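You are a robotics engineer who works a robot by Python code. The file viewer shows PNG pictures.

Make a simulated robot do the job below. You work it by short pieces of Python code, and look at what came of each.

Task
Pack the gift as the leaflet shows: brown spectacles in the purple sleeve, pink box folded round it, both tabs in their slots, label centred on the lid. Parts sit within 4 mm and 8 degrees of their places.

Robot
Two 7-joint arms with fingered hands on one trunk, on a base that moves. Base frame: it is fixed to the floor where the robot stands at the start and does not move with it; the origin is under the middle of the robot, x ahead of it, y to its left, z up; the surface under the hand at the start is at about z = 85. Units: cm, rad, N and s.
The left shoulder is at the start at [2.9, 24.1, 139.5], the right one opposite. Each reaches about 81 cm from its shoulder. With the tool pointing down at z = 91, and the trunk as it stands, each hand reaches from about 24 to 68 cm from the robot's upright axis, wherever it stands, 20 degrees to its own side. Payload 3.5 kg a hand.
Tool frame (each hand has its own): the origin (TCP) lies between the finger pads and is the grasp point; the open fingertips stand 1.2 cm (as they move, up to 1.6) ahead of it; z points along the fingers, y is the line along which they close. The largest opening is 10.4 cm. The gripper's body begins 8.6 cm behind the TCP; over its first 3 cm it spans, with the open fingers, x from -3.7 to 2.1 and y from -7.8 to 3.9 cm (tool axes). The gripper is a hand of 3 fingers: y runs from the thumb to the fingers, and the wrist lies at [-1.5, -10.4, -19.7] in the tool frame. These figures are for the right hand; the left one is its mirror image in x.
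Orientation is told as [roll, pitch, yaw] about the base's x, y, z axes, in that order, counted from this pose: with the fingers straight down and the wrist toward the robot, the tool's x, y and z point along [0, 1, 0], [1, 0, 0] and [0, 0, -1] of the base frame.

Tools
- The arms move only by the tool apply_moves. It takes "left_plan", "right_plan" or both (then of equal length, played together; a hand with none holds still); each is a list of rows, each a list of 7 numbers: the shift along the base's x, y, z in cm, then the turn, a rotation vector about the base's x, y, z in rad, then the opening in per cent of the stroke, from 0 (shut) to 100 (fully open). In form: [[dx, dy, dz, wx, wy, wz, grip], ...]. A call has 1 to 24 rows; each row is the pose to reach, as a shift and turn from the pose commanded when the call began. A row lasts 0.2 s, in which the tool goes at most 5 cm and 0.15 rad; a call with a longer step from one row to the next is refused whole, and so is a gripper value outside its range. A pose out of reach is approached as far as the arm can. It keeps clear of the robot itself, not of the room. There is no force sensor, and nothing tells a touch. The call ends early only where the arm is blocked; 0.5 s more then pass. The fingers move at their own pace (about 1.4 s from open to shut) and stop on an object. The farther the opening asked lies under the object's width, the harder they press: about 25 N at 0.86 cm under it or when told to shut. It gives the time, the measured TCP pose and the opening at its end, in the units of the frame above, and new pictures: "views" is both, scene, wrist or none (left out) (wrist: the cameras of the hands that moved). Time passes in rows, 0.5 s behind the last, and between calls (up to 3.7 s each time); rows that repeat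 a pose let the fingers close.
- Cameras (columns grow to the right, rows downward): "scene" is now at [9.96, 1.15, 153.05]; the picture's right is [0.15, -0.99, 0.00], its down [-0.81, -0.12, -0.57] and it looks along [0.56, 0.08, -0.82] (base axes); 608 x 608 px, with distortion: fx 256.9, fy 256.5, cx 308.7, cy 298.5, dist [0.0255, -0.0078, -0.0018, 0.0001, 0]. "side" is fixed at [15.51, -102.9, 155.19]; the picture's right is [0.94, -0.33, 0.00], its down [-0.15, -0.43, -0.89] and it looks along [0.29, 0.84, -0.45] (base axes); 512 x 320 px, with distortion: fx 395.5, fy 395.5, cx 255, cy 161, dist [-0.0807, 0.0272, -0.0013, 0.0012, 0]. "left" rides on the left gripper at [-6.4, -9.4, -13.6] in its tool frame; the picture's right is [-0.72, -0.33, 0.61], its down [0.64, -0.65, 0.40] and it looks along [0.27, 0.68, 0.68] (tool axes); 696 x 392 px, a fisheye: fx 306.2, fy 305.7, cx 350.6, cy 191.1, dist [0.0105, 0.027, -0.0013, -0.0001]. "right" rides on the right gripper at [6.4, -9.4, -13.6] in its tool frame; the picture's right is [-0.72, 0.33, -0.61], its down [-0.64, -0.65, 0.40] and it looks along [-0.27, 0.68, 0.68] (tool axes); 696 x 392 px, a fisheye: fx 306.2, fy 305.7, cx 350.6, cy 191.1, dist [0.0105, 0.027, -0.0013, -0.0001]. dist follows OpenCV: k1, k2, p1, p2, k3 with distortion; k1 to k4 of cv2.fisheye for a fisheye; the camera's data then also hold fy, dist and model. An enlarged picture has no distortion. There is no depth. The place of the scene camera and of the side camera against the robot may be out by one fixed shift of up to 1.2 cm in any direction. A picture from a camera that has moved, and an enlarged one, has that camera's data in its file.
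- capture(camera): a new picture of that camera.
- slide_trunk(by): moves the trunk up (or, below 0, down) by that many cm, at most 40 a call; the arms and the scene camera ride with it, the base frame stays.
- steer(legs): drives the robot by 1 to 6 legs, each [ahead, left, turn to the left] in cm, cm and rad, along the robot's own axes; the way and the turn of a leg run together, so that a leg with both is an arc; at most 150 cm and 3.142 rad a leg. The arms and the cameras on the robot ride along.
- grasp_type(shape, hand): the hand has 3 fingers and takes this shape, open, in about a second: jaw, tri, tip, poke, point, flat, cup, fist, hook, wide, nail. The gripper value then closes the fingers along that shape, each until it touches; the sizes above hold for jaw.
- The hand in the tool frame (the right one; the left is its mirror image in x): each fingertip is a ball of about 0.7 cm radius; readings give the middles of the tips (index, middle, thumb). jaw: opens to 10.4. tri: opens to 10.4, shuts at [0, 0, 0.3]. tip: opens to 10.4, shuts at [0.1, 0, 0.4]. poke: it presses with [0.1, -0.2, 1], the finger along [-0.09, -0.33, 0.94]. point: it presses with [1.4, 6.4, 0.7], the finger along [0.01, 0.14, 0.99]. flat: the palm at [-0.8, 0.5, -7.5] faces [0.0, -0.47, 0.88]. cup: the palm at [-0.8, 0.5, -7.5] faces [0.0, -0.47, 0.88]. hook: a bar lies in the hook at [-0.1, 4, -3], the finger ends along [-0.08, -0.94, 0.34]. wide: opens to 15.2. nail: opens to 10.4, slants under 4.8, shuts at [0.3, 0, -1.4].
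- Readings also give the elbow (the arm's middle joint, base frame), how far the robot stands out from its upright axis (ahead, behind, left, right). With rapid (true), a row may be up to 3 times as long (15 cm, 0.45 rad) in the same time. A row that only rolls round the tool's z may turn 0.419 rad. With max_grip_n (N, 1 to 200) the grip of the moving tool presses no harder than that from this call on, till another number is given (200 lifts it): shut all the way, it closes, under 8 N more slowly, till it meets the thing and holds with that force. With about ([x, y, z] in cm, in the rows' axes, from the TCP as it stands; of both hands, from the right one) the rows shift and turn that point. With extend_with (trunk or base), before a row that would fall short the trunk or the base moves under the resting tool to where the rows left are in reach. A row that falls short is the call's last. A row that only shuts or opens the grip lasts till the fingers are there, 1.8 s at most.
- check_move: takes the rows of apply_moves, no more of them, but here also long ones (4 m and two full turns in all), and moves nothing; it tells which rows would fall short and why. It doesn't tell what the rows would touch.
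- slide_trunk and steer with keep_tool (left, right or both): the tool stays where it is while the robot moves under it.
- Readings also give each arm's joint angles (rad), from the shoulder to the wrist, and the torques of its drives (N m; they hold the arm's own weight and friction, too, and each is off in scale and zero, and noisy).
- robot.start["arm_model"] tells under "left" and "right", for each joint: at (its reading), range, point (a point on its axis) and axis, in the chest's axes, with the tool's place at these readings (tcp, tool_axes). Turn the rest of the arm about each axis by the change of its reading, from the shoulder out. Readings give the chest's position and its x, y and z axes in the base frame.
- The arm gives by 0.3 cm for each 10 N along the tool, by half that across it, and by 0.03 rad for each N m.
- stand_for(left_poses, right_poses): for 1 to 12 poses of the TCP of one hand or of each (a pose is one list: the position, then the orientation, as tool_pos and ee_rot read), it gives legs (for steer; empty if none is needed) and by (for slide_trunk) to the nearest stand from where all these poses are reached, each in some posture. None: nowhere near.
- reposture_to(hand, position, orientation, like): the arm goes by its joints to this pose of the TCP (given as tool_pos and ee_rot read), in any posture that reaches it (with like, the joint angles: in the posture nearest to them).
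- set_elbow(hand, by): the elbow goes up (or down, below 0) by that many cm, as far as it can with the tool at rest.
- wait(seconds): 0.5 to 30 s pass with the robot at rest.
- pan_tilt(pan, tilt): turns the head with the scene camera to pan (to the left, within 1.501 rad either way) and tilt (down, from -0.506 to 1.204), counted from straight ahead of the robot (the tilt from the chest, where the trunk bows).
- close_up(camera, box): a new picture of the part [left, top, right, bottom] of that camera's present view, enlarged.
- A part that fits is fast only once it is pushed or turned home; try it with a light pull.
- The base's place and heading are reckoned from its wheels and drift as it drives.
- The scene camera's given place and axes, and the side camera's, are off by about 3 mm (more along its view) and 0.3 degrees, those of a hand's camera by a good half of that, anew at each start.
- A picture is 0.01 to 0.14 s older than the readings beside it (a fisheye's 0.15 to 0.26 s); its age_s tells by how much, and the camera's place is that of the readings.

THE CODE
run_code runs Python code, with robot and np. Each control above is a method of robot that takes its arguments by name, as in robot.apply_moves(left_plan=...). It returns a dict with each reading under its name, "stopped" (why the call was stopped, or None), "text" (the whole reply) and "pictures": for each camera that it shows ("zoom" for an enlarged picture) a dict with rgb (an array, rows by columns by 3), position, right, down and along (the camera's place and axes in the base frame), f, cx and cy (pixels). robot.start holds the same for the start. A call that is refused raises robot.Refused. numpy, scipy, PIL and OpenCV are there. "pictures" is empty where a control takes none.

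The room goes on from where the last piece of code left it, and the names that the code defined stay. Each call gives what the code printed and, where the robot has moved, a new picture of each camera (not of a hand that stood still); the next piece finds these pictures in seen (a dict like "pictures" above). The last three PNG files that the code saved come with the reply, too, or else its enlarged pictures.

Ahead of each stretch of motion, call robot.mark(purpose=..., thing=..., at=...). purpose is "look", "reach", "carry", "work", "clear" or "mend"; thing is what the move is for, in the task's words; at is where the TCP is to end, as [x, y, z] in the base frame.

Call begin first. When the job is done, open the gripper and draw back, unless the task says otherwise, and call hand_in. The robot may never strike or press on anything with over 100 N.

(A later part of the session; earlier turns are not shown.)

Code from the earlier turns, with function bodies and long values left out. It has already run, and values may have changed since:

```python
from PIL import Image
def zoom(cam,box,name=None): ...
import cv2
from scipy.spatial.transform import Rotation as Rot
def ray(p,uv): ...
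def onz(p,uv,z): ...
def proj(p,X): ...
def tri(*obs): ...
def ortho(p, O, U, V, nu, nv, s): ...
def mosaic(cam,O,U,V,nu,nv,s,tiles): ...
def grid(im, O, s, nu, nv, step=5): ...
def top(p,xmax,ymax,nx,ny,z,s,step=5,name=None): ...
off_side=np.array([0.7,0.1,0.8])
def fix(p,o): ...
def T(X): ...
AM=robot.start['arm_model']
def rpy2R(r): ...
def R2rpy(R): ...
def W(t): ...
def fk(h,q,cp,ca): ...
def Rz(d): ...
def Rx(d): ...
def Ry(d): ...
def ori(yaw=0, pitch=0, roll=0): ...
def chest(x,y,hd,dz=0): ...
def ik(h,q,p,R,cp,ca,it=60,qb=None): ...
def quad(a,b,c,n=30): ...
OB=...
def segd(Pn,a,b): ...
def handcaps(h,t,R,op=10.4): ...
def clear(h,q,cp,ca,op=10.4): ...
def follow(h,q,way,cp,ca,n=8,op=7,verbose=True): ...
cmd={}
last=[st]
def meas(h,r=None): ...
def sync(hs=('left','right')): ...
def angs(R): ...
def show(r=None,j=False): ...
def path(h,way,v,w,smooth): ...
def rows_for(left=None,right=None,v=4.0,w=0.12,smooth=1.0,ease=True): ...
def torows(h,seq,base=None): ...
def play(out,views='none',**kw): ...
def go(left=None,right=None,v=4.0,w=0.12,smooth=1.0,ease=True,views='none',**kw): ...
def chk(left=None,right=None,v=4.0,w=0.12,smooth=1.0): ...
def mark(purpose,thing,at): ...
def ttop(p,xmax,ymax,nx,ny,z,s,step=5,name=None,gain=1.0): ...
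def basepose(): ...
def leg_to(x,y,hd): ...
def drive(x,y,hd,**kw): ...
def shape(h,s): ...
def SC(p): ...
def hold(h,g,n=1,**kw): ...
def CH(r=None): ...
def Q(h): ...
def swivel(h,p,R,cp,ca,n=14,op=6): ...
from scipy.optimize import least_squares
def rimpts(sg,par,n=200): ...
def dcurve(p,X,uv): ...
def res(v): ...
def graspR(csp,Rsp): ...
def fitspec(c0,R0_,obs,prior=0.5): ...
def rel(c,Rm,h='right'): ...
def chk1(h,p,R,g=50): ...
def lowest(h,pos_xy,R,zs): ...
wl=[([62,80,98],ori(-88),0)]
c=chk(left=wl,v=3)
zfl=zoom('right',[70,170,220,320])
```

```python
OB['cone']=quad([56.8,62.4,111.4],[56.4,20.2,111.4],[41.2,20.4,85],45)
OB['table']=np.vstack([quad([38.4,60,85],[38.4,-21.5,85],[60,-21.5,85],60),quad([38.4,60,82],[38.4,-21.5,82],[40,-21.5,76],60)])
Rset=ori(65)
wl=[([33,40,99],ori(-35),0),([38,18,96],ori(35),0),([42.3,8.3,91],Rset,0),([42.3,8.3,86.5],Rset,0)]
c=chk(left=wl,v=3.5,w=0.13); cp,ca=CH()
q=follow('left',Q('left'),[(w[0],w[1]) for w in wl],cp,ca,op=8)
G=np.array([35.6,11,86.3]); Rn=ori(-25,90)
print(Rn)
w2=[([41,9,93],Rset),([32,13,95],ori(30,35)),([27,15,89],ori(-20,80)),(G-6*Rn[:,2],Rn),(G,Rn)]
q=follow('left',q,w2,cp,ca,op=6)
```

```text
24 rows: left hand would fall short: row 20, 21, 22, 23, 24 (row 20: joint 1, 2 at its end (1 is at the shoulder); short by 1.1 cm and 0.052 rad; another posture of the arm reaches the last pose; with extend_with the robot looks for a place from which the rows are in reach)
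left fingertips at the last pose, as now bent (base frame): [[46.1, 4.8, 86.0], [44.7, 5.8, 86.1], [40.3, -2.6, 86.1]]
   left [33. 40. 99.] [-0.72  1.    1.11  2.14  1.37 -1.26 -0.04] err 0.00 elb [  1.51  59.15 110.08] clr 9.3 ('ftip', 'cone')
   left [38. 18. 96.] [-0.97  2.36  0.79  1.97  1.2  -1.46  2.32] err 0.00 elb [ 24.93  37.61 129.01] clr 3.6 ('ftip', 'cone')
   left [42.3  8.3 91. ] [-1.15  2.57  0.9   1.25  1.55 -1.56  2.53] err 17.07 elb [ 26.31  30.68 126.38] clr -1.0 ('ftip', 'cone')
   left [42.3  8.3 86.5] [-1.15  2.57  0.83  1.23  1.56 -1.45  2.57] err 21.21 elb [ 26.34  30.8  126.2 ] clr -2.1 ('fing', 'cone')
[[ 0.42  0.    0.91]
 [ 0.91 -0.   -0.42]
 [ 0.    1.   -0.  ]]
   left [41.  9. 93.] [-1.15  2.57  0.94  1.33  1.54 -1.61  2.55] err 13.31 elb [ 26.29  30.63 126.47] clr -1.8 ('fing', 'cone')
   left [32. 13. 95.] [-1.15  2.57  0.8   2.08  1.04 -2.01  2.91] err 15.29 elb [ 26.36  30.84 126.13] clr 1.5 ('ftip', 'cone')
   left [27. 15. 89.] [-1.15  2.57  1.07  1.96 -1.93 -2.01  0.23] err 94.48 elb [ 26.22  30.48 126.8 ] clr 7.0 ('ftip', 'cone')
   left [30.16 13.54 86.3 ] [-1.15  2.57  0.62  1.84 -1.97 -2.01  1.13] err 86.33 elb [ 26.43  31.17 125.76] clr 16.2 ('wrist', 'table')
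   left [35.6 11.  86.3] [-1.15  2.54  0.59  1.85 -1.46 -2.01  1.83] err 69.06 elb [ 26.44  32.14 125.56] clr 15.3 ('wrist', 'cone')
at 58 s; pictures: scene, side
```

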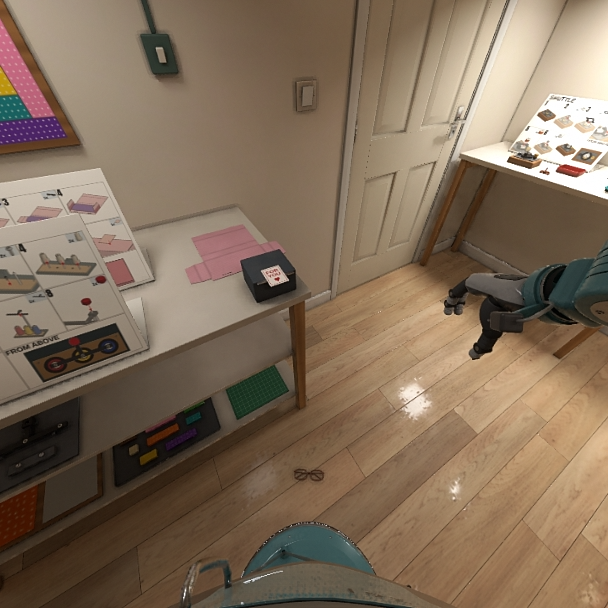

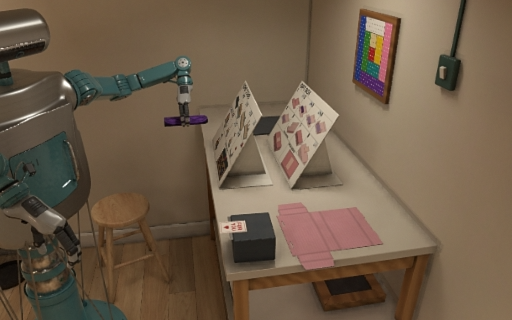

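```python
def elbow_to(h,q,dz,cp,ca):
    t,R,pts,ax=fk(h,q,cp,ca); z0=pts[3][2]; q=q.copy(); rg=np.array(AM[h]['range'])
    for k in range(200):
        t1,R1,pts,ax=fk(h,q,cp,ca)
        if abs(pts[3][2]-z0-dz)<0.15: break
        J=np.vstack([np.cross(ax,t1-pts).T/20,ax.T]); n=np.linalg.svd(J)[2][-1]
        d=fk(h,q+1e-3*n,cp,ca)[2][3][2]-pts[3][2]
        q2=q+0.02*n*np.sign(d)*np.sign(z0+dz-pts[3][2])
        if (q2<rg[:,0]+.03).any() or (q2>rg[:,1]-.03).any(): break
        e=np.r_[(t-t1)/20,Rot.from_matrix(R@R1.T).as_rotvec()]; q=q2+np.linalg.pinv(J)@e
    return q
for name,wl in {'late':[([36,42,97],ori(-80),0),([38,24,95],ori(-60),0),([42,10,93],ori(0),0),([42.3,8.3,91],Rset,0),([42.3,8.3,86.5],Rset,0)],
                'late2':[([35,44,94],ori(-85),0),([37,26,92],ori(-75),0),([42,12,92],ori(-20),0),([42.3,8.3,90],Rset,0),([42.3,8.3,86.5],Rset,0)]}.items():
    print(name); chk(left=wl,v=3.5,w=0.13)
    q=follow('left',Q('left'),[(w[0],w[1]) for w in wl],cp,ca,op=8)
q2=follow('left',q,w2,cp,ca,op=6)
```

```text
late
30 rows: left hand would fall short: row 19, 20, 21, 22, 23, 24 (row 19: joint 1, 2 at its end (1 is at the shoulder); short by 0.8 cm and 0.262 rad; another posture of the arm reaches the last pose; with extend_with the robot looks for a place from which the rows are in reach)
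left fingertips at the last pose, as now bent (base frame): [[46.1, 4.8, 86.0], [44.7, 5.8, 86.1], [40.3, -2.6, 86.1]]
   left [36. 42. 97.] [-0.61  1.26  0.88  1.59  1.92 -1.39 -1.11] err 0.00 elb [  8.41  58.25 113.95] clr 8.3 ('ftip', 'cone')
   left [38. 24. 95.] [-0.71  1.69  0.58  1.92  1.65 -0.66 -0.14] err 0.00 elb [ 16.28  54.08 122.16] clr 4.1 ('ftip', 'cone')
   left [42. 10. 93.] [-1.06  2.46  0.76  1.79  1.02 -1.04  1.87] err 0.00 elb [ 25.81  34.4  127.77] clr 3.3 ('ftip', 'cone')
   left [42.3  8.3 91. ] [-1.15  2.57  0.9   1.25  1.55 -1.56  2.53] err 17.07 elb [ 26.31  30.68 126.38] clr -1.6 ('fing', 'cone')
   left [42.3  8.3 86.5] [-1.15  2.57  0.83  1.23  1.56 -1.45  2.57] err 21.21 elb [ 26.34  30.8  126.2 ] clr -2.1 ('fing', 'cone')
late2
32 rows: every row is in reach
left fingertips at the last pose, as now bent (base frame): [[46.1, 4.8, 86.0], [44.7, 5.8, 86.1], [40.3, -2.6, 86.1]]
   left [35. 44. 94.] [-0.59  1.23  0.82  1.52  1.93 -1.42 -1.28] err 0.00 elb [  7.86  58.24 113.  ] clr 7.8 ('ftip', 'table')
   left [37. 26. 92.] [-0.64  1.73  0.37  1.81  2.08 -0.62 -0.78] err 0.00 elb [ 16.68  53.67 122.86] clr 4.5 ('ftip', 'cone')
   left [42. 12. 92.] [-0.8   2.57 -0.12  1.93  2.86  0.38  0.14] err 16.30 elb [ 23.87  34.61 133.17] clr -2.0 ('fing', 'cone')
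   left [42.3  8.3 90. ] [-1.15  2.57  0.89  1.25  1.55 -1.53  2.54] err 47.59 elb [ 26.32  30.71 126.34] clr -2.1 ('fing', 'cone')
   left [42.3  8.3 86.5] [-1.15  2.57  0.83  1.23  1.56 -1.45  2.57] err 21.21 elb [ 26.34  30.8  126.2 ] clr -2.1 ('fing', 'cone')
   left [41.  9. 93.] [-1.15  2.57  0.94  1.33  1.54 -1.61  2.55] err 13.31 elb [ 26.29  30.63 126.47] clr -1.8 ('fing', 'cone')
   left [32. 13. 95.] [-1.15  2.57  0.8   2.08  1.04 -2.01  2.91] err 15.29 elb [ 26.36  30.84 126.13] clr 1.5 ('ftip', 'cone')
   left [27. 15. 89.] [-1.15  2.57  1.07  1.96 -1.93 -2.01  0.23] err 94.48 elb [ 26.22  30.48 126.8 ] clr 7.0 ('ftip', 'cone')
   left [30.16 13.54 86.3 ] [-1.15  2.57  0.62  1.84 -1.97 -2.01  1.13] err 86.33 elb [ 26.43  31.17 125.76] clr 16.2 ('wrist', 'table')
   left [35.6 11.  86.3] [-1.15  2.54  0.59  1.85 -1.46 -2.01  1.83] err 69.06 elb [ 26.44  32.14 125.56] clr 15.3 ('wrist', 'cone')
at 58 s; pictures: scene, side
```

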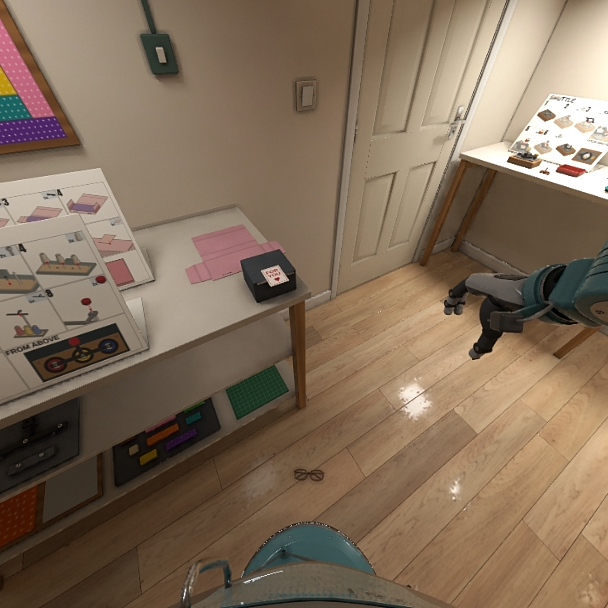

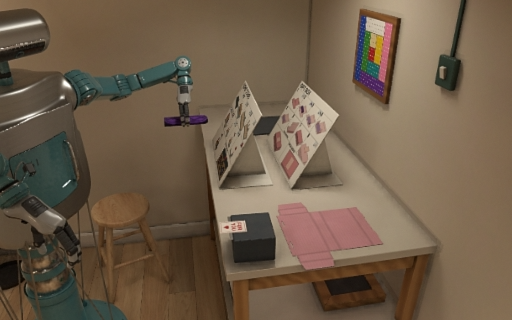

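```python
q=follow('left',Q('left'),[([34,38,97],ori(-45))],cp,ca,op=8)
for dz in (-8,-14):
    q1=elbow_to('left',q,dz,cp,ca); print(dz,q1,fk('left',q1,cp,ca)[2][3])
    q2=follow('left',q1,[([39,16,95],ori(25)),([42.3,8.3,91],Rset),([42.3,8.3,86.5],Rset)],cp,ca,op=8)
    q3=follow('left',q2,w2,cp,ca,op=6)
```

```text
left [34. 38. 97.] [-0.69  1.06  0.99  2.06  1.44 -1.19 -0.22] err 0.00 elb [  3.4   58.95 110.59] clr 7.9 ('ftip', 'cone')
-8 [-0.23  0.85  0.84  2.06  1.27 -1.53 -0.29] [  4.76  54.25 102.67]
   left [39. 16. 95.] [ 0.99  0.8  -0.85  1.94  0.49 -2.    1.62] err 0.00 elb [ 22.64  39.19 107.22] clr 2.3 ('fing', 'cone')
   left [42.3  8.3 91. ] [ 1.49  0.41 -1.54  1.15  0.98 -1.92  2.35] err 0.00 elb [ 25.7   24.99 114.64] clr 2.2 ('fing', 'cone')
   left [42.3  8.3 86.5] [ 1.46  0.37 -1.66  1.07  1.02 -1.79  2.39] err 0.00 elb [ 25.23  24.03 113.49] clr -0.0 ('ftip', 'table')
   left [41.  9. 93.] [ 1.62  0.46 -1.71  1.27  1.16 -1.9   2.45] err 0.00 elb [ 26.39  26.22 117.93] clr 0.7 ('ftip', 'table')
   left [32. 13. 95.] [ 1.95  0.21 -2.43  2.04  1.1  -1.97  2.91] err 0.00 elb [ 24.33  20.17 125.85] clr 6.6 ('fing', 'cone')
   left [27. 15. 89.] [ 0.57  0.83 -1.71  1.8  -1.55 -1.86  2.1 ] err 31.67 elb [14.74 44.07 99.93] clr 8.2 ('ftip', 'table')
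   left [30.16 13.54 86.3 ] [ 0.53  0.7  -1.6   1.4  -1.67 -1.83  2.38] err 0.00 elb [13.6  41.06 97.43] clr 7.1 ('ttip', 'table')
   left [35.6 11.  86.3] [ 0.6   0.63 -1.53  1.23 -1.62 -1.72  2.49] err 0.00 elb [14.71 38.36 97.26] clr 1.8 ('ttip', 'table')
-14 [ 0.16  0.59  0.85  2.06  1.02 -1.92 -0.47] [ 8.2  45.82 96.63]
   left [39. 16. 95.] [ 0.63 -0.11  0.1   1.94 -0.68 -1.89  0.49] err 0.00 elb [ 9.73 19.92 95.54] clr 2.3 ('fing', 'cone')
   left [42.3  8.3 91. ] [ 0.96 -0.28  0.19  1.15 -1.04 -1.89  1.36] err 0.00 elb [ 12.97  12.51 103.02] clr 2.2 ('fing', 'cone')
   left [42.3  8.3 86.5] [ 0.91 -0.26  0.18  1.07 -0.98 -1.81  1.46] err 0.00 elb [ 12.69  13.48 101.79] clr -0.0 ('ftip', 'table')
   left [41.  9. 93.] [ 0.93 -0.28  0.15  1.27 -1.05 -1.96  1.29] err 0.00 elb [ 12.42  12.67 102.35] clr 0.7 ('ftip', 'table')
   left [32. 13. 95.] [ 0.26 -0.09 -0.45  2.04 -1.3  -1.69  0.95] err 0.00 elb [ 0.35 24.37 91.15] clr 6.6 ('fing', 'cone')
   left [27. 15. 89.] [-0.11  0.65 -0.78  1.8  -1.96 -1.31  2.2 ] err 0.00 elb [ 1.6  47.55 95.49] clr 10.4 ('ttip', 'table')
   left [30.16 13.54 86.3 ] [ 0.08  0.56 -0.84  1.4  -2.13 -1.44  2.51] err 0.00 elb [ 4.45 43.05 93.73] clr 7.1 ('ttip', 'table')
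   left [35.6 11.  86.3] [ 0.24  0.5  -0.83  1.23 -2.11 -1.38  2.59] err 0.00 elb [ 7.2  39.51 93.33] clr 1.8 ('ttip', 'table')
at 58 s; pictures: none, as the robot has not moved
```

```python
mark('mend','purple sleeve',[34,28,97])
r=drive(-19.5,1.5,-30.3)
wl=[([34,28,97],ori(-45),0)]
c=chk(left=wl); cp,ca=CH()
q=follow('left',Q('left'),[(w[0],w[1]) for w in wl],cp,ca,op=8)
if 'every row is in reach' in c['text']:
    go(left=wl)
    r=robot.set_elbow(hand='left',by=-13); last[0]=r; show(j=True)
    wl=[([38,13,95],ori(20),0),([42.3,8.3,91],Rset,0),([42.3,8.3,88],Rset,0)]
    chk(left=wl,v=3.5,w=0.13)
    q2=follow('left',Q('left'),[(w[0],w[1]) for w in wl],cp,ca,op=8); q3=follow('left',q2,w2,cp,ca,op=6)
```

```text
t 59.9 stopped None base [-19.32   1.87] -30.2 chest z 120.71
  left [31.49 44.32 97.93] [-88.17   0.17   0.46] w 8.29 err [0. 0. 0.] 0.000 elb [  6.51  46.95 112.19]
  right [  4.78 -41.46 102.06] [-30.08  -0.29   0.29] w 7.23 err [0. 0. 0.] 0.000 elb [-25.75 -50.22 107.83]
9 rows: every row is in reach
left fingertips at the last pose, as now bent (base frame): [[39.9, 18.6, 96.6], [41.4, 19.5, 96.6], [34.9, 26.5, 96.6]]
   left [34. 28. 97.] [-0.71  0.96  1.07  2.08  1.46 -1.25 -0.3 ] err 0.00 elb [  2.72  46.65 109.2 ] clr 7.8 ('ftip', 'cone')
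t 62.1 stopped None base [-19.31   1.82] -30.2 chest z 120.66
  left [33.9  27.83 97.23] [-45.26   0.23   0.  ] w 8.45 err [-0.1  -0.17  0.23] 0.006 elb [  2.74  46.54 108.8 ]
  right [  4.8  -41.45 102.1 ] [-30.08  -0.29   0.29] w 7.23 err [0.02 0.01 0.04] 0.000 elb [-25.61 -50.36 108.12]
t 63.6 stopped None base [-19.31   1.82] -30.2 chest z 120.67
  left [33.88 27.75 97.09] [-45.32   0.4   -0.11] w 8.46 err [-0.12 -0.25  0.09] 0.009 elb [ 9.32 33.74 96.  ]
     q [ 0.12  0.56  0.96  2.09  1.06 -1.97 -0.52] tq [3.13 9.51 2.06 3.41 0.22 0.53 0.06] tips [[-0.53, 4.21, 0.47], [1.11, 4.22, 0.36], [0.02, -5.15, 0.34]]
  right [  4.81 -41.5  102.06] [-30.08  -0.34   0.29] w 7.23 err [ 0.03 -0.04  0.  ] 0.001 elb [-25.61 -50.36 108.12]
     q [ 0.83  0.96 -0.5   2.44  0.87 -1.79  0.96] tq [ 8.34  4.22  4.93  1.1  -0.36  0.36  0.01] tips [[0.64, 4.33, 0.39], [-1.13, 4.3, 0.41], [0.0, -4.4, 0.27]]
18 rows: every row is in reach
left fingertips at the last pose, as now bent (base frame): [[45.9, 4.7, 87.5], [44.6, 5.7, 87.6], [40.2, -2.7, 87.6]]
   left [38. 13. 95.] [ 0.4   0.54 -0.    2.23  0.06 -2.01  0.89] err 2.65 elb [14.63 27.32 96.24] clr 4.2 ('fing', 'cone')
   left [42.3  8.3 91. ] [ 0.74 -0.23  0.32  1.64 -1.08 -1.86  0.99] err 3.57 elb [12.11  4.02 97.8 ] clr 4.3 ('fing', 'cone')
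   left [42.3  8.3 88. ] [ 0.69 -0.22  0.32  1.6  -1.04 -1.81  1.06] err 0.00 elb [11.24  4.69 96.89] clr 1.4 ('ftip', 'table')
   left [41.  9. 93.] [ 0.74 -0.25  0.32  1.74 -1.12 -1.9   0.91] err 0.00 elb [11.74  3.59 97.87] clr 2.0 ('ftip', 'table')
   left [32. 13. 95.] [-0.06 -0.03 -0.18  2.41 -1.16 -1.47  0.82] err 0.00 elb [-4.68 18.97 90.34] clr 6.6 ('fing', 'cone')
   left [27. 15. 89.] [-0.59  0.64 -0.27  1.84 -2.22 -1.23  2.59] err 0.00 elb [ -4.95  41.07 100.17] clr 10.4 ('ttip', 'table')
   left [30.16 13.54 86.3 ] [-0.31  0.6  -0.39  1.46 -2.36 -1.42  2.82] err 0.00 elb [-0.49 36.98 96.22] clr 7.1 ('ttip', 'table')
   left [35.6 11.  86.3] [-0.11  0.61 -0.46  1.35 -2.3  -1.37  2.83] err 0.00 elb [ 3.65 34.67 95.14] clr 1.8 ('ttip', 'table')
at 64 s; pictures: scene, right, left, side
```

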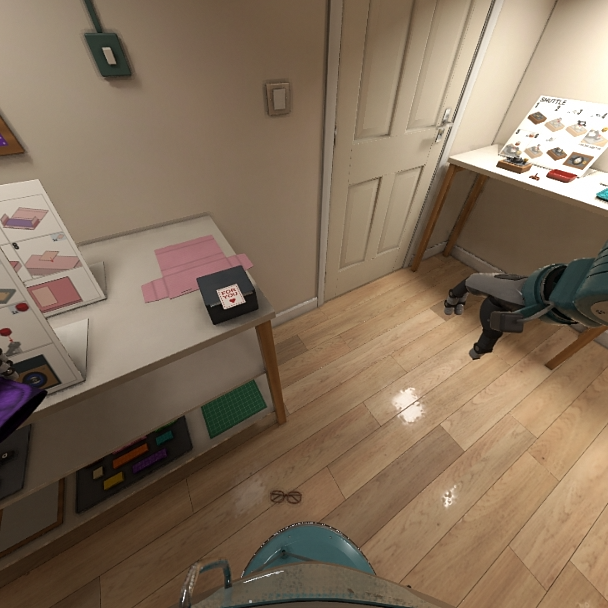

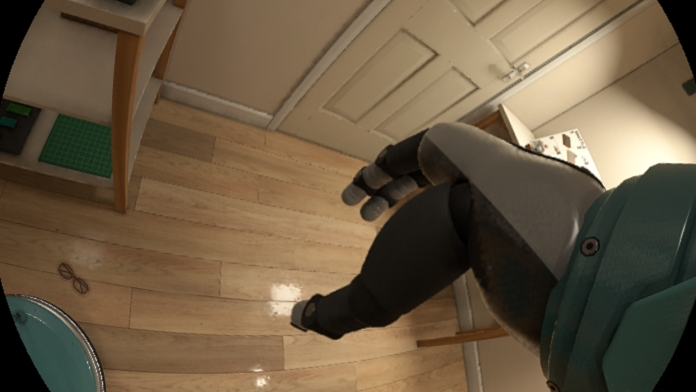

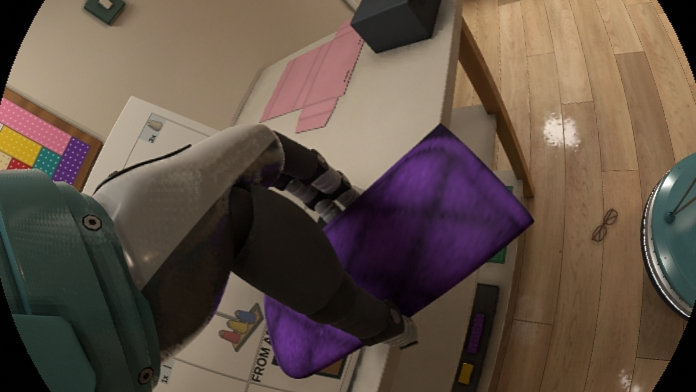

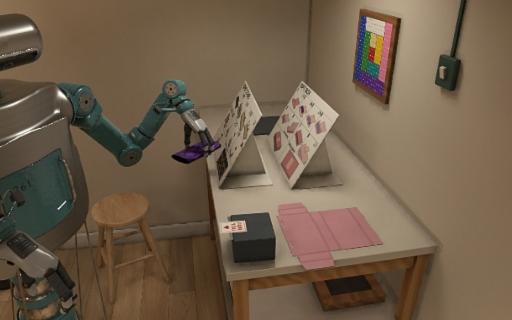

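```python
print('edge',T(onz(seen['left'],[(459,30),(455,70),(447,120)],85.0)))
wl=[([40,13,92.5],ori(15),0),([42.3,8.3,89.5],Rset,0),([42.3,8.3,87.6],Rset,0)]
c=chk(left=wl,v=3.5,w=0.12)
if 'every row is in reach' in c['text']:
    mark('mend','purple sleeve',[42.3,8.3,87.6])
    go(left=wl,v=3.5,w=0.12); show(j=True)
    za=zoom('left',[250,100,560,392],'a.png'); zb=fix(zoom('side',[185,165,275,221],'b.png'),off_side); zoom('scene',[70,280,190,400],'c.png')
```

```text
edge [[36.9  -6.71 85.  ]
 [36.76  1.67 85.  ]
 [36.86  9.66 85.  ]]
19 rows: every row is in reach
left fingertips at the last pose, as now bent (base frame): [[45.9, 4.7, 87.1], [44.6, 5.7, 87.2], [40.2, -2.7, 87.2]]
t 67.9 stopped None base [-19.31   1.82] -30.2 chest z 120.7
  left [42.25  8.17 87.5 ] [64.92  0.46  0.11] w 8.45 err [-0.05 -0.13 -0.1 ] 0.008 elb [13.64 10.28 95.45]
  right [  4.79 -41.46 102.1 ] [-30.08  -0.29   0.29] w 7.23 err [0.01 0.   0.04] 0.000 elb [-25.61 -50.36 108.12]
t 67.9 stopped None base [-19.31   1.82] -30.2 chest z 120.7
  left [42.25  8.17 87.5 ] [64.92  0.46  0.11] w 8.45 err [-0.05 -0.13 -0.1 ] 0.008 elb [13.64 10.28 95.45]
     q [ 0.64  0.01  0.06  1.59 -0.76 -2.    1.24] tq [11.21  1.29 -0.34  4.58 -0.45  0.4  -0.01] tips [[-0.53, 4.21, 0.47], [1.11, 4.22, 0.36], [0.12, -5.1, 0.39]]
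  right [  4.79 -41.46 102.1 ] [-30.08  -0.29   0.29] w 7.23 err [0.01 0.   0.04] 0.000 elb [-25.61 -50.36 108.12]
     q [ 0.83  0.96 -0.5   2.44  0.87 -1.78  0.96] tq [ 7.66  4.71  4.65  0.89 -0.41  0.39  0.  ] tips [[0.64, 4.33, 0.39], [-1.13, 4.3, 0.41], [0.0, -4.4, 0.27]]
at 68 s; pictures: scene, left, side, a.png, b.png, c.png
```

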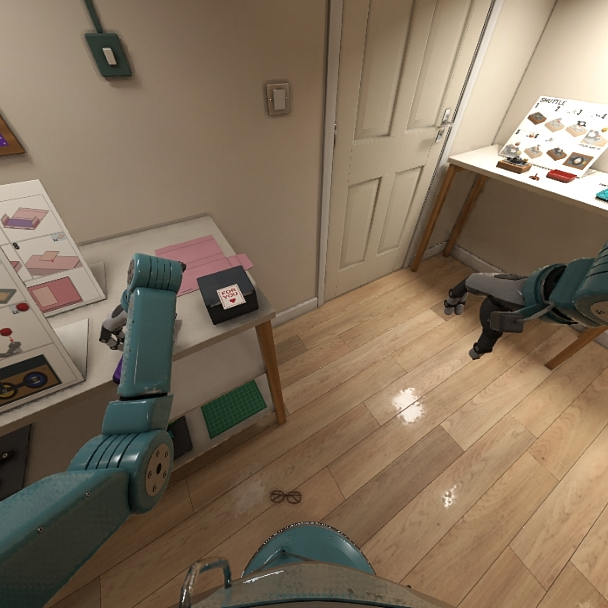

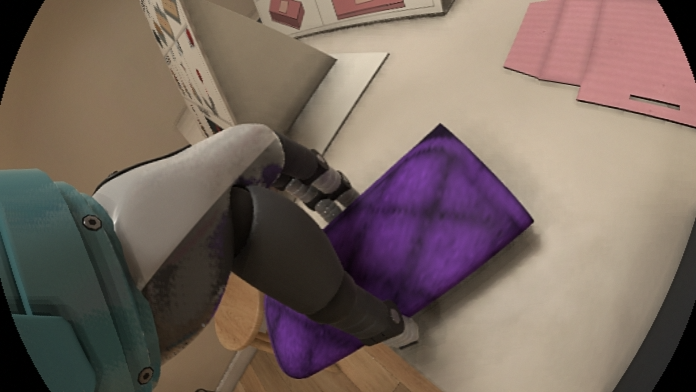

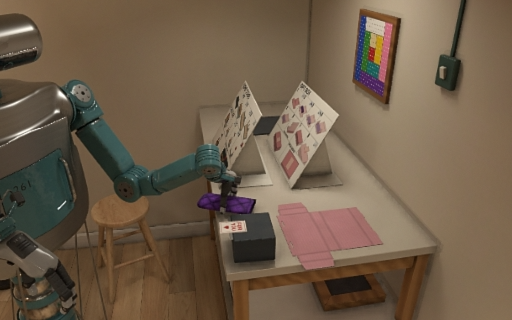

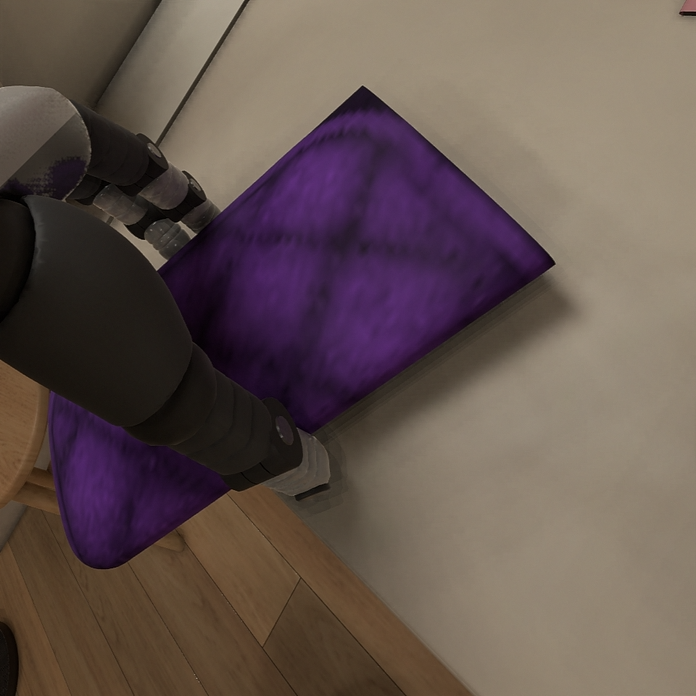

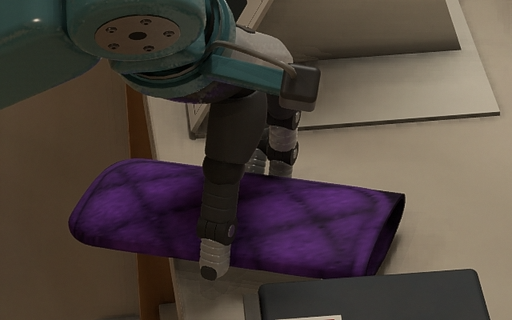

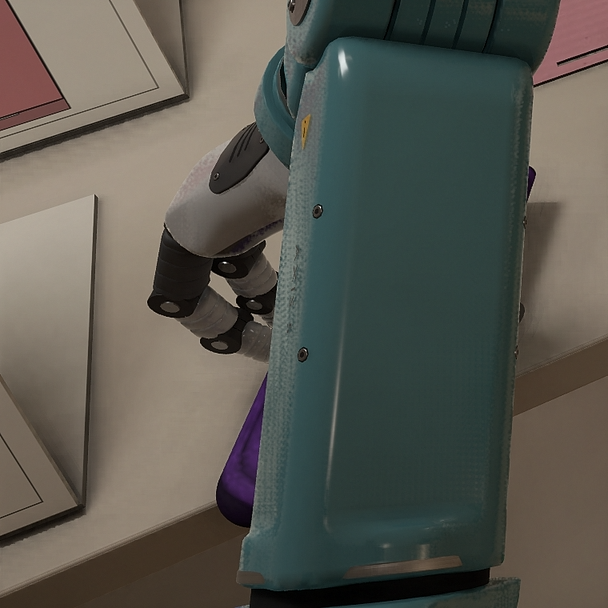

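```python
print('edge',T(onz(za,[(270,490),(470,695)],85.0)))
mark('mend','purple sleeve',[42.3,8.3,86.4])
go(left=[([42.4,8.35,86.35],None,0)],v=0.6); show(j=True)
za2=zoom('left',[250,100,560,392],'a.png'); zb=fix(zoom('side',[185,165,275,221],'b.png'),off_side)
```

```text
edge [[38.09  4.96 85.  ]
 [38.17 -1.55 85.  ]]
t 68.9 stopped None base [-19.31   1.82] -30.2 chest z 120.71
  left [42.43  8.28 86.61] [64.81  0.23  0.11] w 8.45 err [ 0.03 -0.07  0.26] 0.006 elb [13.14 10.7  95.17]
  right [  4.76 -41.47 102.1 ] [-30.08  -0.29   0.29] w 7.23 err [-0.03 -0.    0.04] 0.000 elb [-25.61 -50.36 108.12]
t 68.9 stopped None base [-19.31   1.82] -30.2 chest z 120.71
  left [42.43  8.28 86.61] [64.81  0.23  0.11] w 8.45 err [ 0.03 -0.07  0.26] 0.006 elb [13.14 10.7  95.17]
     q [ 0.63  0.01  0.07  1.57 -0.75 -1.97  1.25] tq [ 9.34 -0.18  0.31  3.14  0.15  0.11 -0.05] tips [[-0.51, 4.13, 0.44], [1.11, 4.22, 0.36], [0.12, -5.1, 0.39]]
  right [  4.76 -41.47 102.1 ] [-30.08  -0.29   0.29] w 7.23 err [-0.03 -0.    0.04] 0.000 elb [-25.61 -50.36 108.12]
     q [ 0.83  0.96 -0.5   2.44  0.87 -1.78  0.96] tq [ 7.5   4.77  4.49  0.88 -0.41  0.39  0.01] tips [[0.64, 4.33, 0.39], [-1.13, 4.3, 0.41], [0.0, -4.4, 0.27]]
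at 69 s; pictures: scene, left, side, a.png, b.png
```

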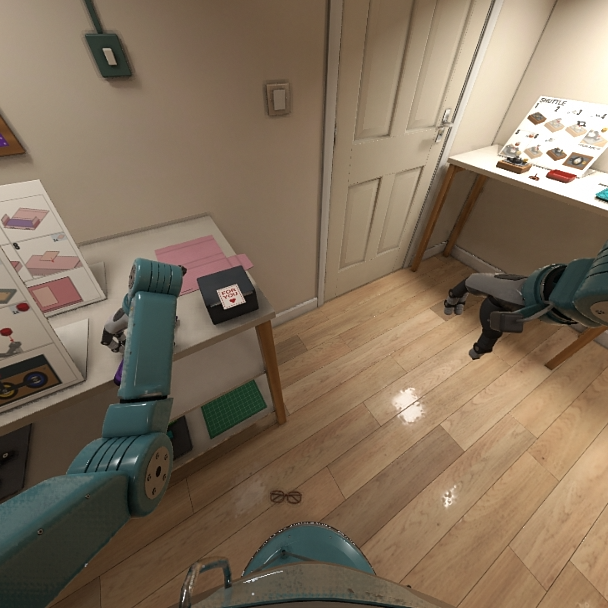

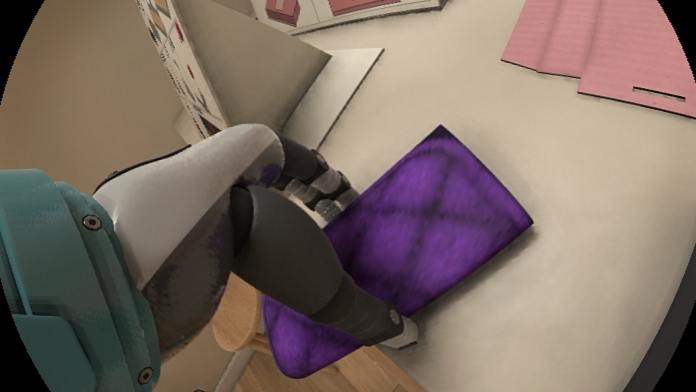

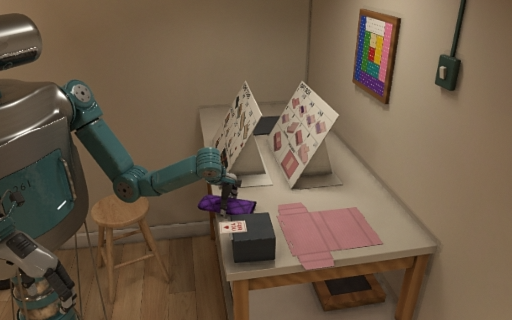

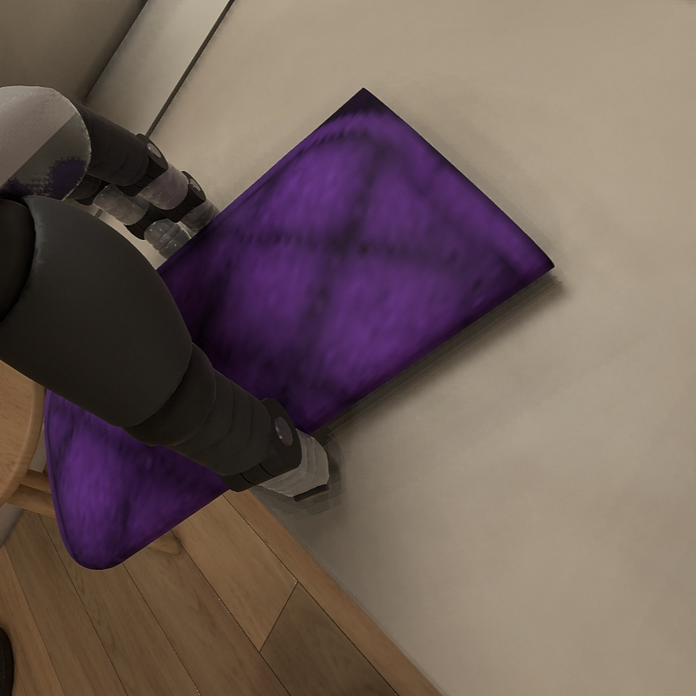

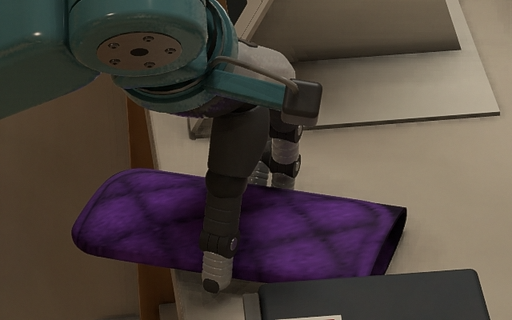

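```python
ZT=85.35
dirS=np.array([np.cos(np.radians(-25.2)),np.sin(np.radians(-25.2)),0]); Eend=np.array([33.9,11.78,ZT+1.35])
Rn=ori(-25.2,90); G=Eend+1.65*dirS-0.1*Rn[:,0]
p,R=cmd['left']
w2=[(p+[-0.3,0,4.0],R,100),([38,10.5,94],ori(55,12),100),([31,14,95],ori(28,38),90),([25.5,16,90],ori(-15,78),70),(G-7*dirS,Rn,58)]
c=chk(left=w2+[(G,Rn,58)],w=0.13); cp,ca=CH()
q=follow('left',Q('left'),[(w[0],w[1]) for w in w2]+[(G,Rn)],cp,ca,op=8)
# clearance of the open hand to the lying sleeve along the way
SL=quad(Eend+4*Rn[:,0]+17*dirS,Eend+4*Rn[:,0],Eend-4*Rn[:,0],20)
o=rows_for(left=w2,w=0.13)['left']
print([round(min(segd(SL,a,b)-r_-1.3 for n,a,b,r_ in handcaps('left',p_,R_,g*0.104)),1) for p_,R_,g in o])
```

```text
26 rows: every row is in reach
left fingertips at the last pose, as now bent (base frame): [[36.8, 4.6, 90.9], [37.6, 6.0, 90.9], [37.0, 5.2, 81.5]]
   left [42.1   8.35 90.35] [ 0.71 -0.2   0.29  1.65 -1.04 -1.88  1.02] err 0.00 elb [12.03  4.8  97.2 ] clr 0.6 ('ftip', 'table')
   left [38.  10.5 94. ] [ 0.51 -0.22  0.12  1.98 -1.17 -1.83  0.8 ] err 0.00 elb [ 7.24  6.32 94.24] clr 4.3 ('ftip', 'table')
   left [31. 14. 95.] [-0.16  0.02 -0.2   2.46 -1.18 -1.42  0.89] err 0.00 elb [-6.36 21.77 90.72] clr 7.1 ('ftip', 'cone')
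   left [25.5 16.  90. ] [-0.68  0.62 -0.26  1.95 -2.17 -1.24  2.47] err 0.00 elb [ -6.77  41.51 101.18] clr 11.6 ('ttip', 'table')
   left [29.02 13.97 86.7 ] [-0.35  0.62 -0.39  1.5  -2.36 -1.44  2.81] err 0.00 elb [-0.96 37.73 96.86] clr 8.2 ('ttip', 'table')
   left [35.35 10.99 86.7 ] [-0.13  0.62 -0.46  1.38 -2.29 -1.36  2.82] err 0.00 elb [ 3.48 35.   95.37] clr 1.9 ('ttip', 'table')
[np.float64(-2.4), np.float64(-2.4), np.float64(-1.7), np.float64(-0.9), np.float64(0.2), np.float64(1.3), np.float64(2.2), np.float64(2.9), np.float64(3.2), np.float64(3.2), np.float64(3.2), np.float64(3.7), np.float64(4.5), np.float64(5.1), np.float64(5.5), np.float64(5.7), np.float64(6.0), np.float64(6.3), np.float64(6.7), np.float64(7.0), np.float64(7.2), np.float64(6.7), np.float64(5.4), np.float64(4.4), np.float64(3.7)]
at 69 s; pictures: scene, side
```

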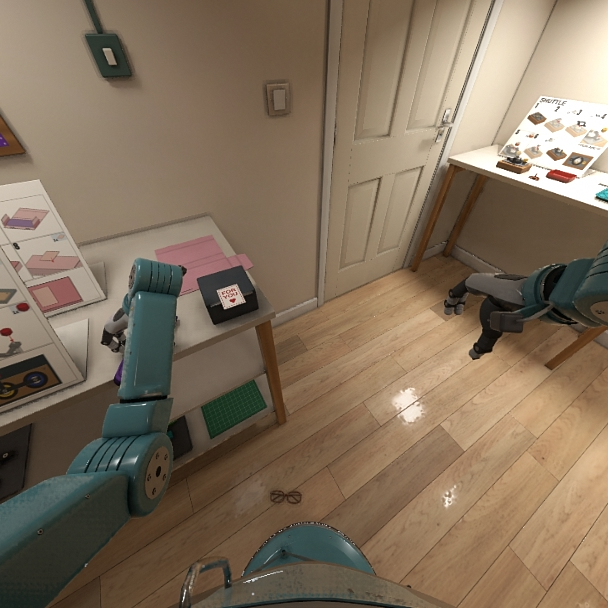

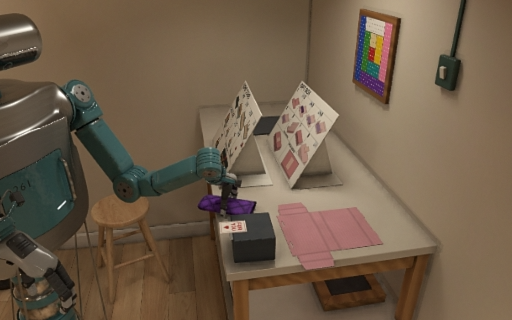

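```python
mark('mend','purple sleeve',G-7*dirS)
p,R=cmd['left']; play({'left':[(p+[0,0,0.25],R,85),(p+[0,0,0.3],R,100)]})
go(left=w2,w=0.13); show(j=True)
za3=zoom('left',[280,150,520,392],'a.png'); zb=fix(zoom('side',[175,165,265,221],'b.png'),off_side); zc=SC(zoom('scene',[90,300,200,410],'c.png'))
```

```text
t 75.4 stopped None base [-19.31   1.82] -30.2 chest z 120.61
  left [28.99 13.92 86.67] [-160.6    89.95  135.39] w 5.97 err [-0.03 -0.05 -0.03] 0.001 elb [ 2.02 38.77 97.86]
  right [  4.79 -41.46 102.09] [-30.08  -0.29   0.29] w 7.23 err [0.01 0.   0.03] 0.000 elb [-25.89 -50.27 107.9 ]
t 75.4 stopped None base [-19.31   1.82] -30.2 chest z 120.61
  left [28.99 13.92 86.67] [-160.6    89.95  135.39] w 5.97 err [-0.03 -0.05 -0.03] 0.001 elb [ 2.02 38.77 97.86]
     q [-0.27  0.73 -0.58  1.5  -2.21 -1.54  2.72] tq [ 0.09  6.1   2.7   3.   -0.21 -0.72  0.05] tips [[-0.57, 3.78, 0.38], [1.13, 3.67, 0.38], [0.03, -3.87, 0.3]]
  right [  4.79 -41.46 102.09] [-30.08  -0.29   0.29] w 7.23 err [0.01 0.   0.03] 0.000 elb [-25.89 -50.27 107.9 ]
     q [ 0.83  0.96 -0.5   2.44  0.87 -1.79  0.96] tq [ 7.85  4.6   4.64  0.92 -0.43  0.37  0.01] tips [[0.64, 4.33, 0.39], [-1.13, 4.3, 0.41], [0.0, -4.4, 0.27]]
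at 75 s; pictures: scene, left, side, a.png, b.png, c.png
```

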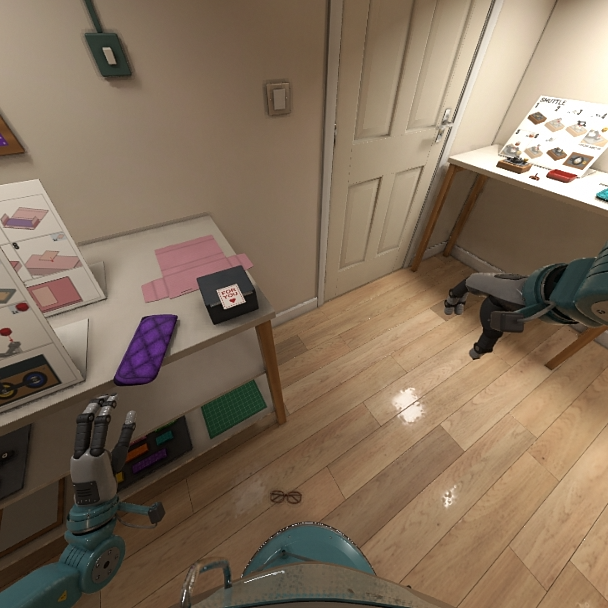

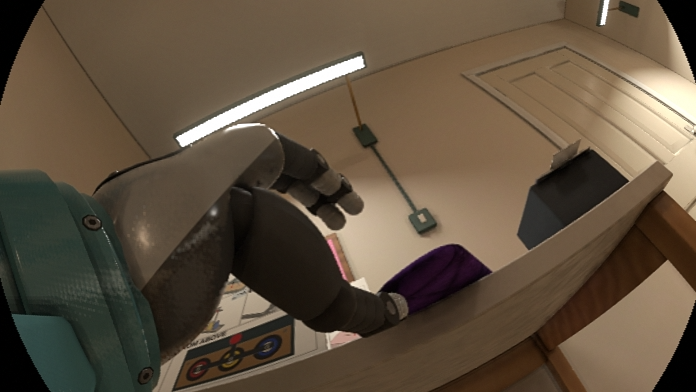

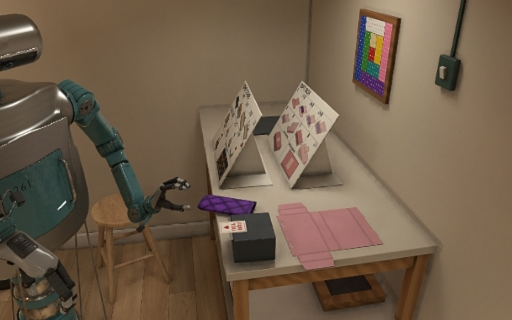

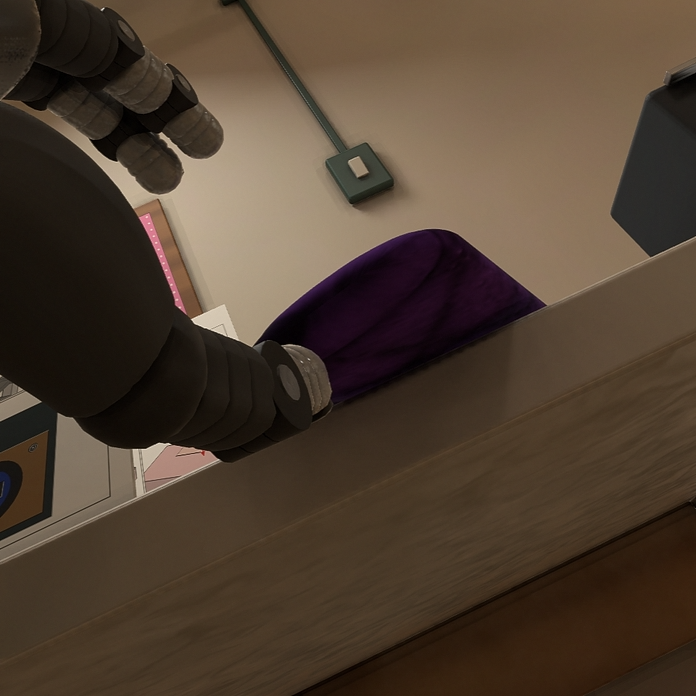

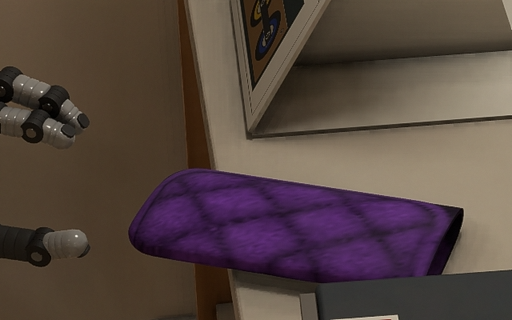

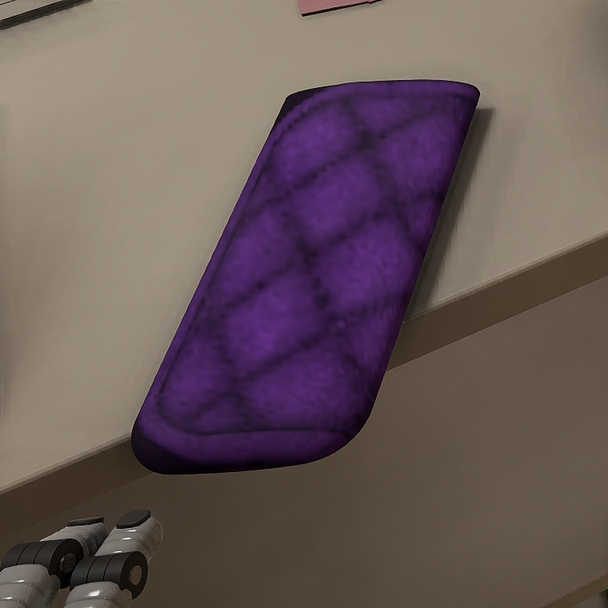

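```python
SP=dict(L=17.2,a=4.03,b=1.35,n=2.6)
def ring(u,a,b,n=None,m=48):
    n=n or SP['n']; t=np.linspace(0,2*np.pi,m)
    return np.stack([np.full(m,u),a*np.sign(np.cos(t))*abs(np.cos(t))**(2/n),b*np.sign(np.sin(t))*abs(np.sin(t))**(2/n)],1)
def sleevepts():
    # frame: origin at the mouth's middle, x out of the mouth, z normal
    L,a,b=SP['L'],SP['a'],SP['b']; out=[ring(0,a,b)]
    for ph in np.linspace(0,np.pi/2,7): out.append(ring(-L+1.9*(1-np.sin(ph)),a-1.9*(1-np.cos(ph)),b*(0.25+0.75*np.cos(ph))))
    return np.vstack(out)
def drawsleeve(p,c,Rm,im=None,col=(0,255,0)):
    im=p['rgb'].copy() if im is None else im
    q=proj(p,W(sleevepts()@Rm.T+c)).astype(np.float32)
    cv2.polylines(im,[(cv2.convexHull(q)*16).astype(np.int32)],True,col,1,cv2.LINE_AA,4)
    cv2.polylines(im,[(q[:48]*16).astype(np.int32)],True,(255,255,0),1,cv2.LINE_AA,4); return im
def drawtips(p,im,h):
    pp,RR=meas(h)
    for tp in last[0][h+'_fingertips']:
        X=W(pp+RR@np.array(tp)); u=proj(p,X)[0]; cv2.circle(im,tuple(u.round().astype(int)),int(0.72*p['f']/((X-p['position'])@p['along'])),(0,255,255),1)
    return im
Rsl=Rz(-25.2); csl=Eend+17.2*dirS
for p,nm in((za3,'a.png'),(zb,'b.png'),(zc,'c.png')): Image.fromarray(drawtips(p,drawsleeve(p,csl,Rsl),'left')).save(nm)
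```

```text
at 75 s; pictures: a.png, b.png, c.png
```

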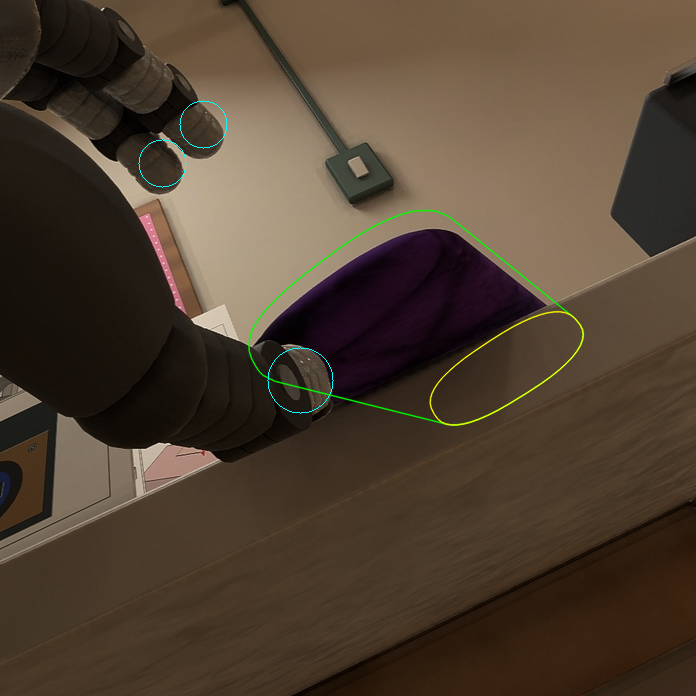

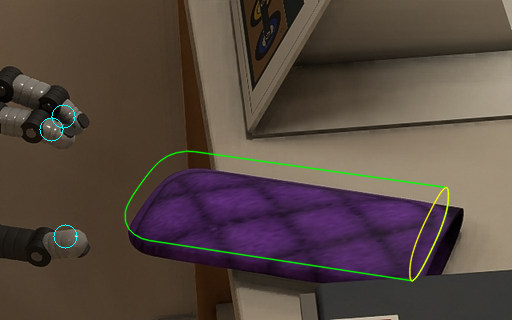

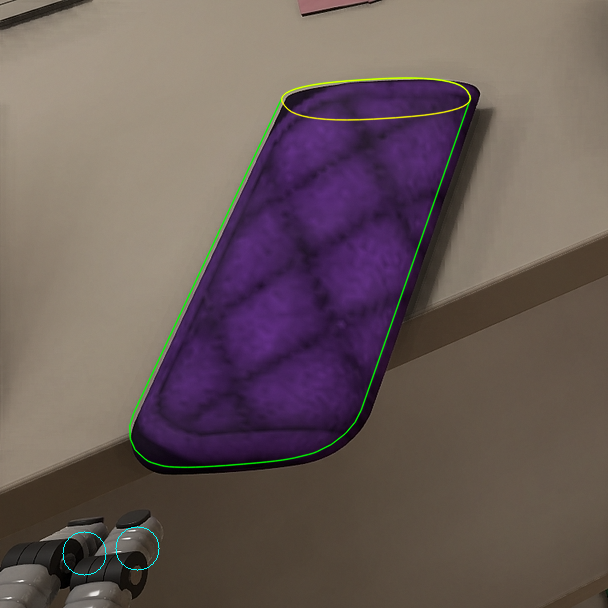

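```python
def sil(p,c,Rm,uv):
    q=proj(p,W(sleevepts()@Rm.T+c)); 
    from scipy.spatial import ConvexHull
    eq=ConvexHull(q).equations; return (np.array(uv,float)@eq[:,:2].T+eq[:,2]).max(1)
cC=[(287,95),(330,86),(400,80),(460,82),(480,93),(465,150),(420,290),(378,395),(360,440),(320,463),(240,472),(165,473),(140,462),(131,435),(160,365),(220,235),(270,128)]
cS=[(128,237),(140,205),(165,178),(190,168),(280,180),(380,195),(462,208),(460,230),(445,268),(300,281),(200,266),(145,255)]
cL=[(258,342),(300,298),(350,262),(400,236),(435,229),(462,238),(500,268),(545,304)]
cL2=[(363,88),(420,135),(490,200),(554,266),(450,342),(330,423),(215,497),(130,558),(95,569),(68,545),(48,470),(46,400),(170,262),(260,180)]
pp,RR=meas('left'); tips=[W(pp+RR@np.array(t_)) for t_ in last[0]['left_fingertips']]
def res(v):
    SP.update(L=v[4],a=v[5],b=v[6]); c=csl+v[:3]; Rm=Rz(-25.2+v[3]); pc=fix(zc,v[7:10]); ps=fix(zb,v[10:13])
    return np.r_[sil(pc,c,Rm,cC),sil(ps,c,Rm,cS),sil(za3,c,Rm,cL)*.7,sil(za2,c,Rm,cL2)*.4,(proj(pc,tips[:2])-[(138,534),(82,540)]).ravel()*.5,(proj(ps,tips)-[(62,136),(75,123),(75,243)]).ravel()*.7,v[7:13]*2,(v[6]-1.35)*5]
s=least_squares(res,[0,0,0,0,17.2,4.03,1.35,0,0,0,0,0,0],loss='soft_l1'); v=s.x; print(v,np.abs(s.fun).mean()); res(v)
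c1=csl+v[:3]; R1=Rz(-25.2+v[3]); print(c1,SP)
for p,nm in((za3,'a.png'),(fix(zb,v[10:13]),'b.png'),(fix(zc,v[7:10]),'c.png')): Image.fromarray(drawtips(p,drawsleeve(p,c1,R1),'left')).save(nm)
```

```text
[ 0.21  0.03 -0.87 -0.14 17.76  4.23  1.34 -0.25  0.25 -0.23 -0.54  0.14  0.5 ] 1.0310325500824036
[49.68  4.49 85.83] {'L': np.float64(17.761025884461574), 'a': np.float64(4.232321685561952), 'b': np.float64(1.3357955223022528), 'n': 2.6}
at 75 s; pictures: a.png, b.png, c.png
```

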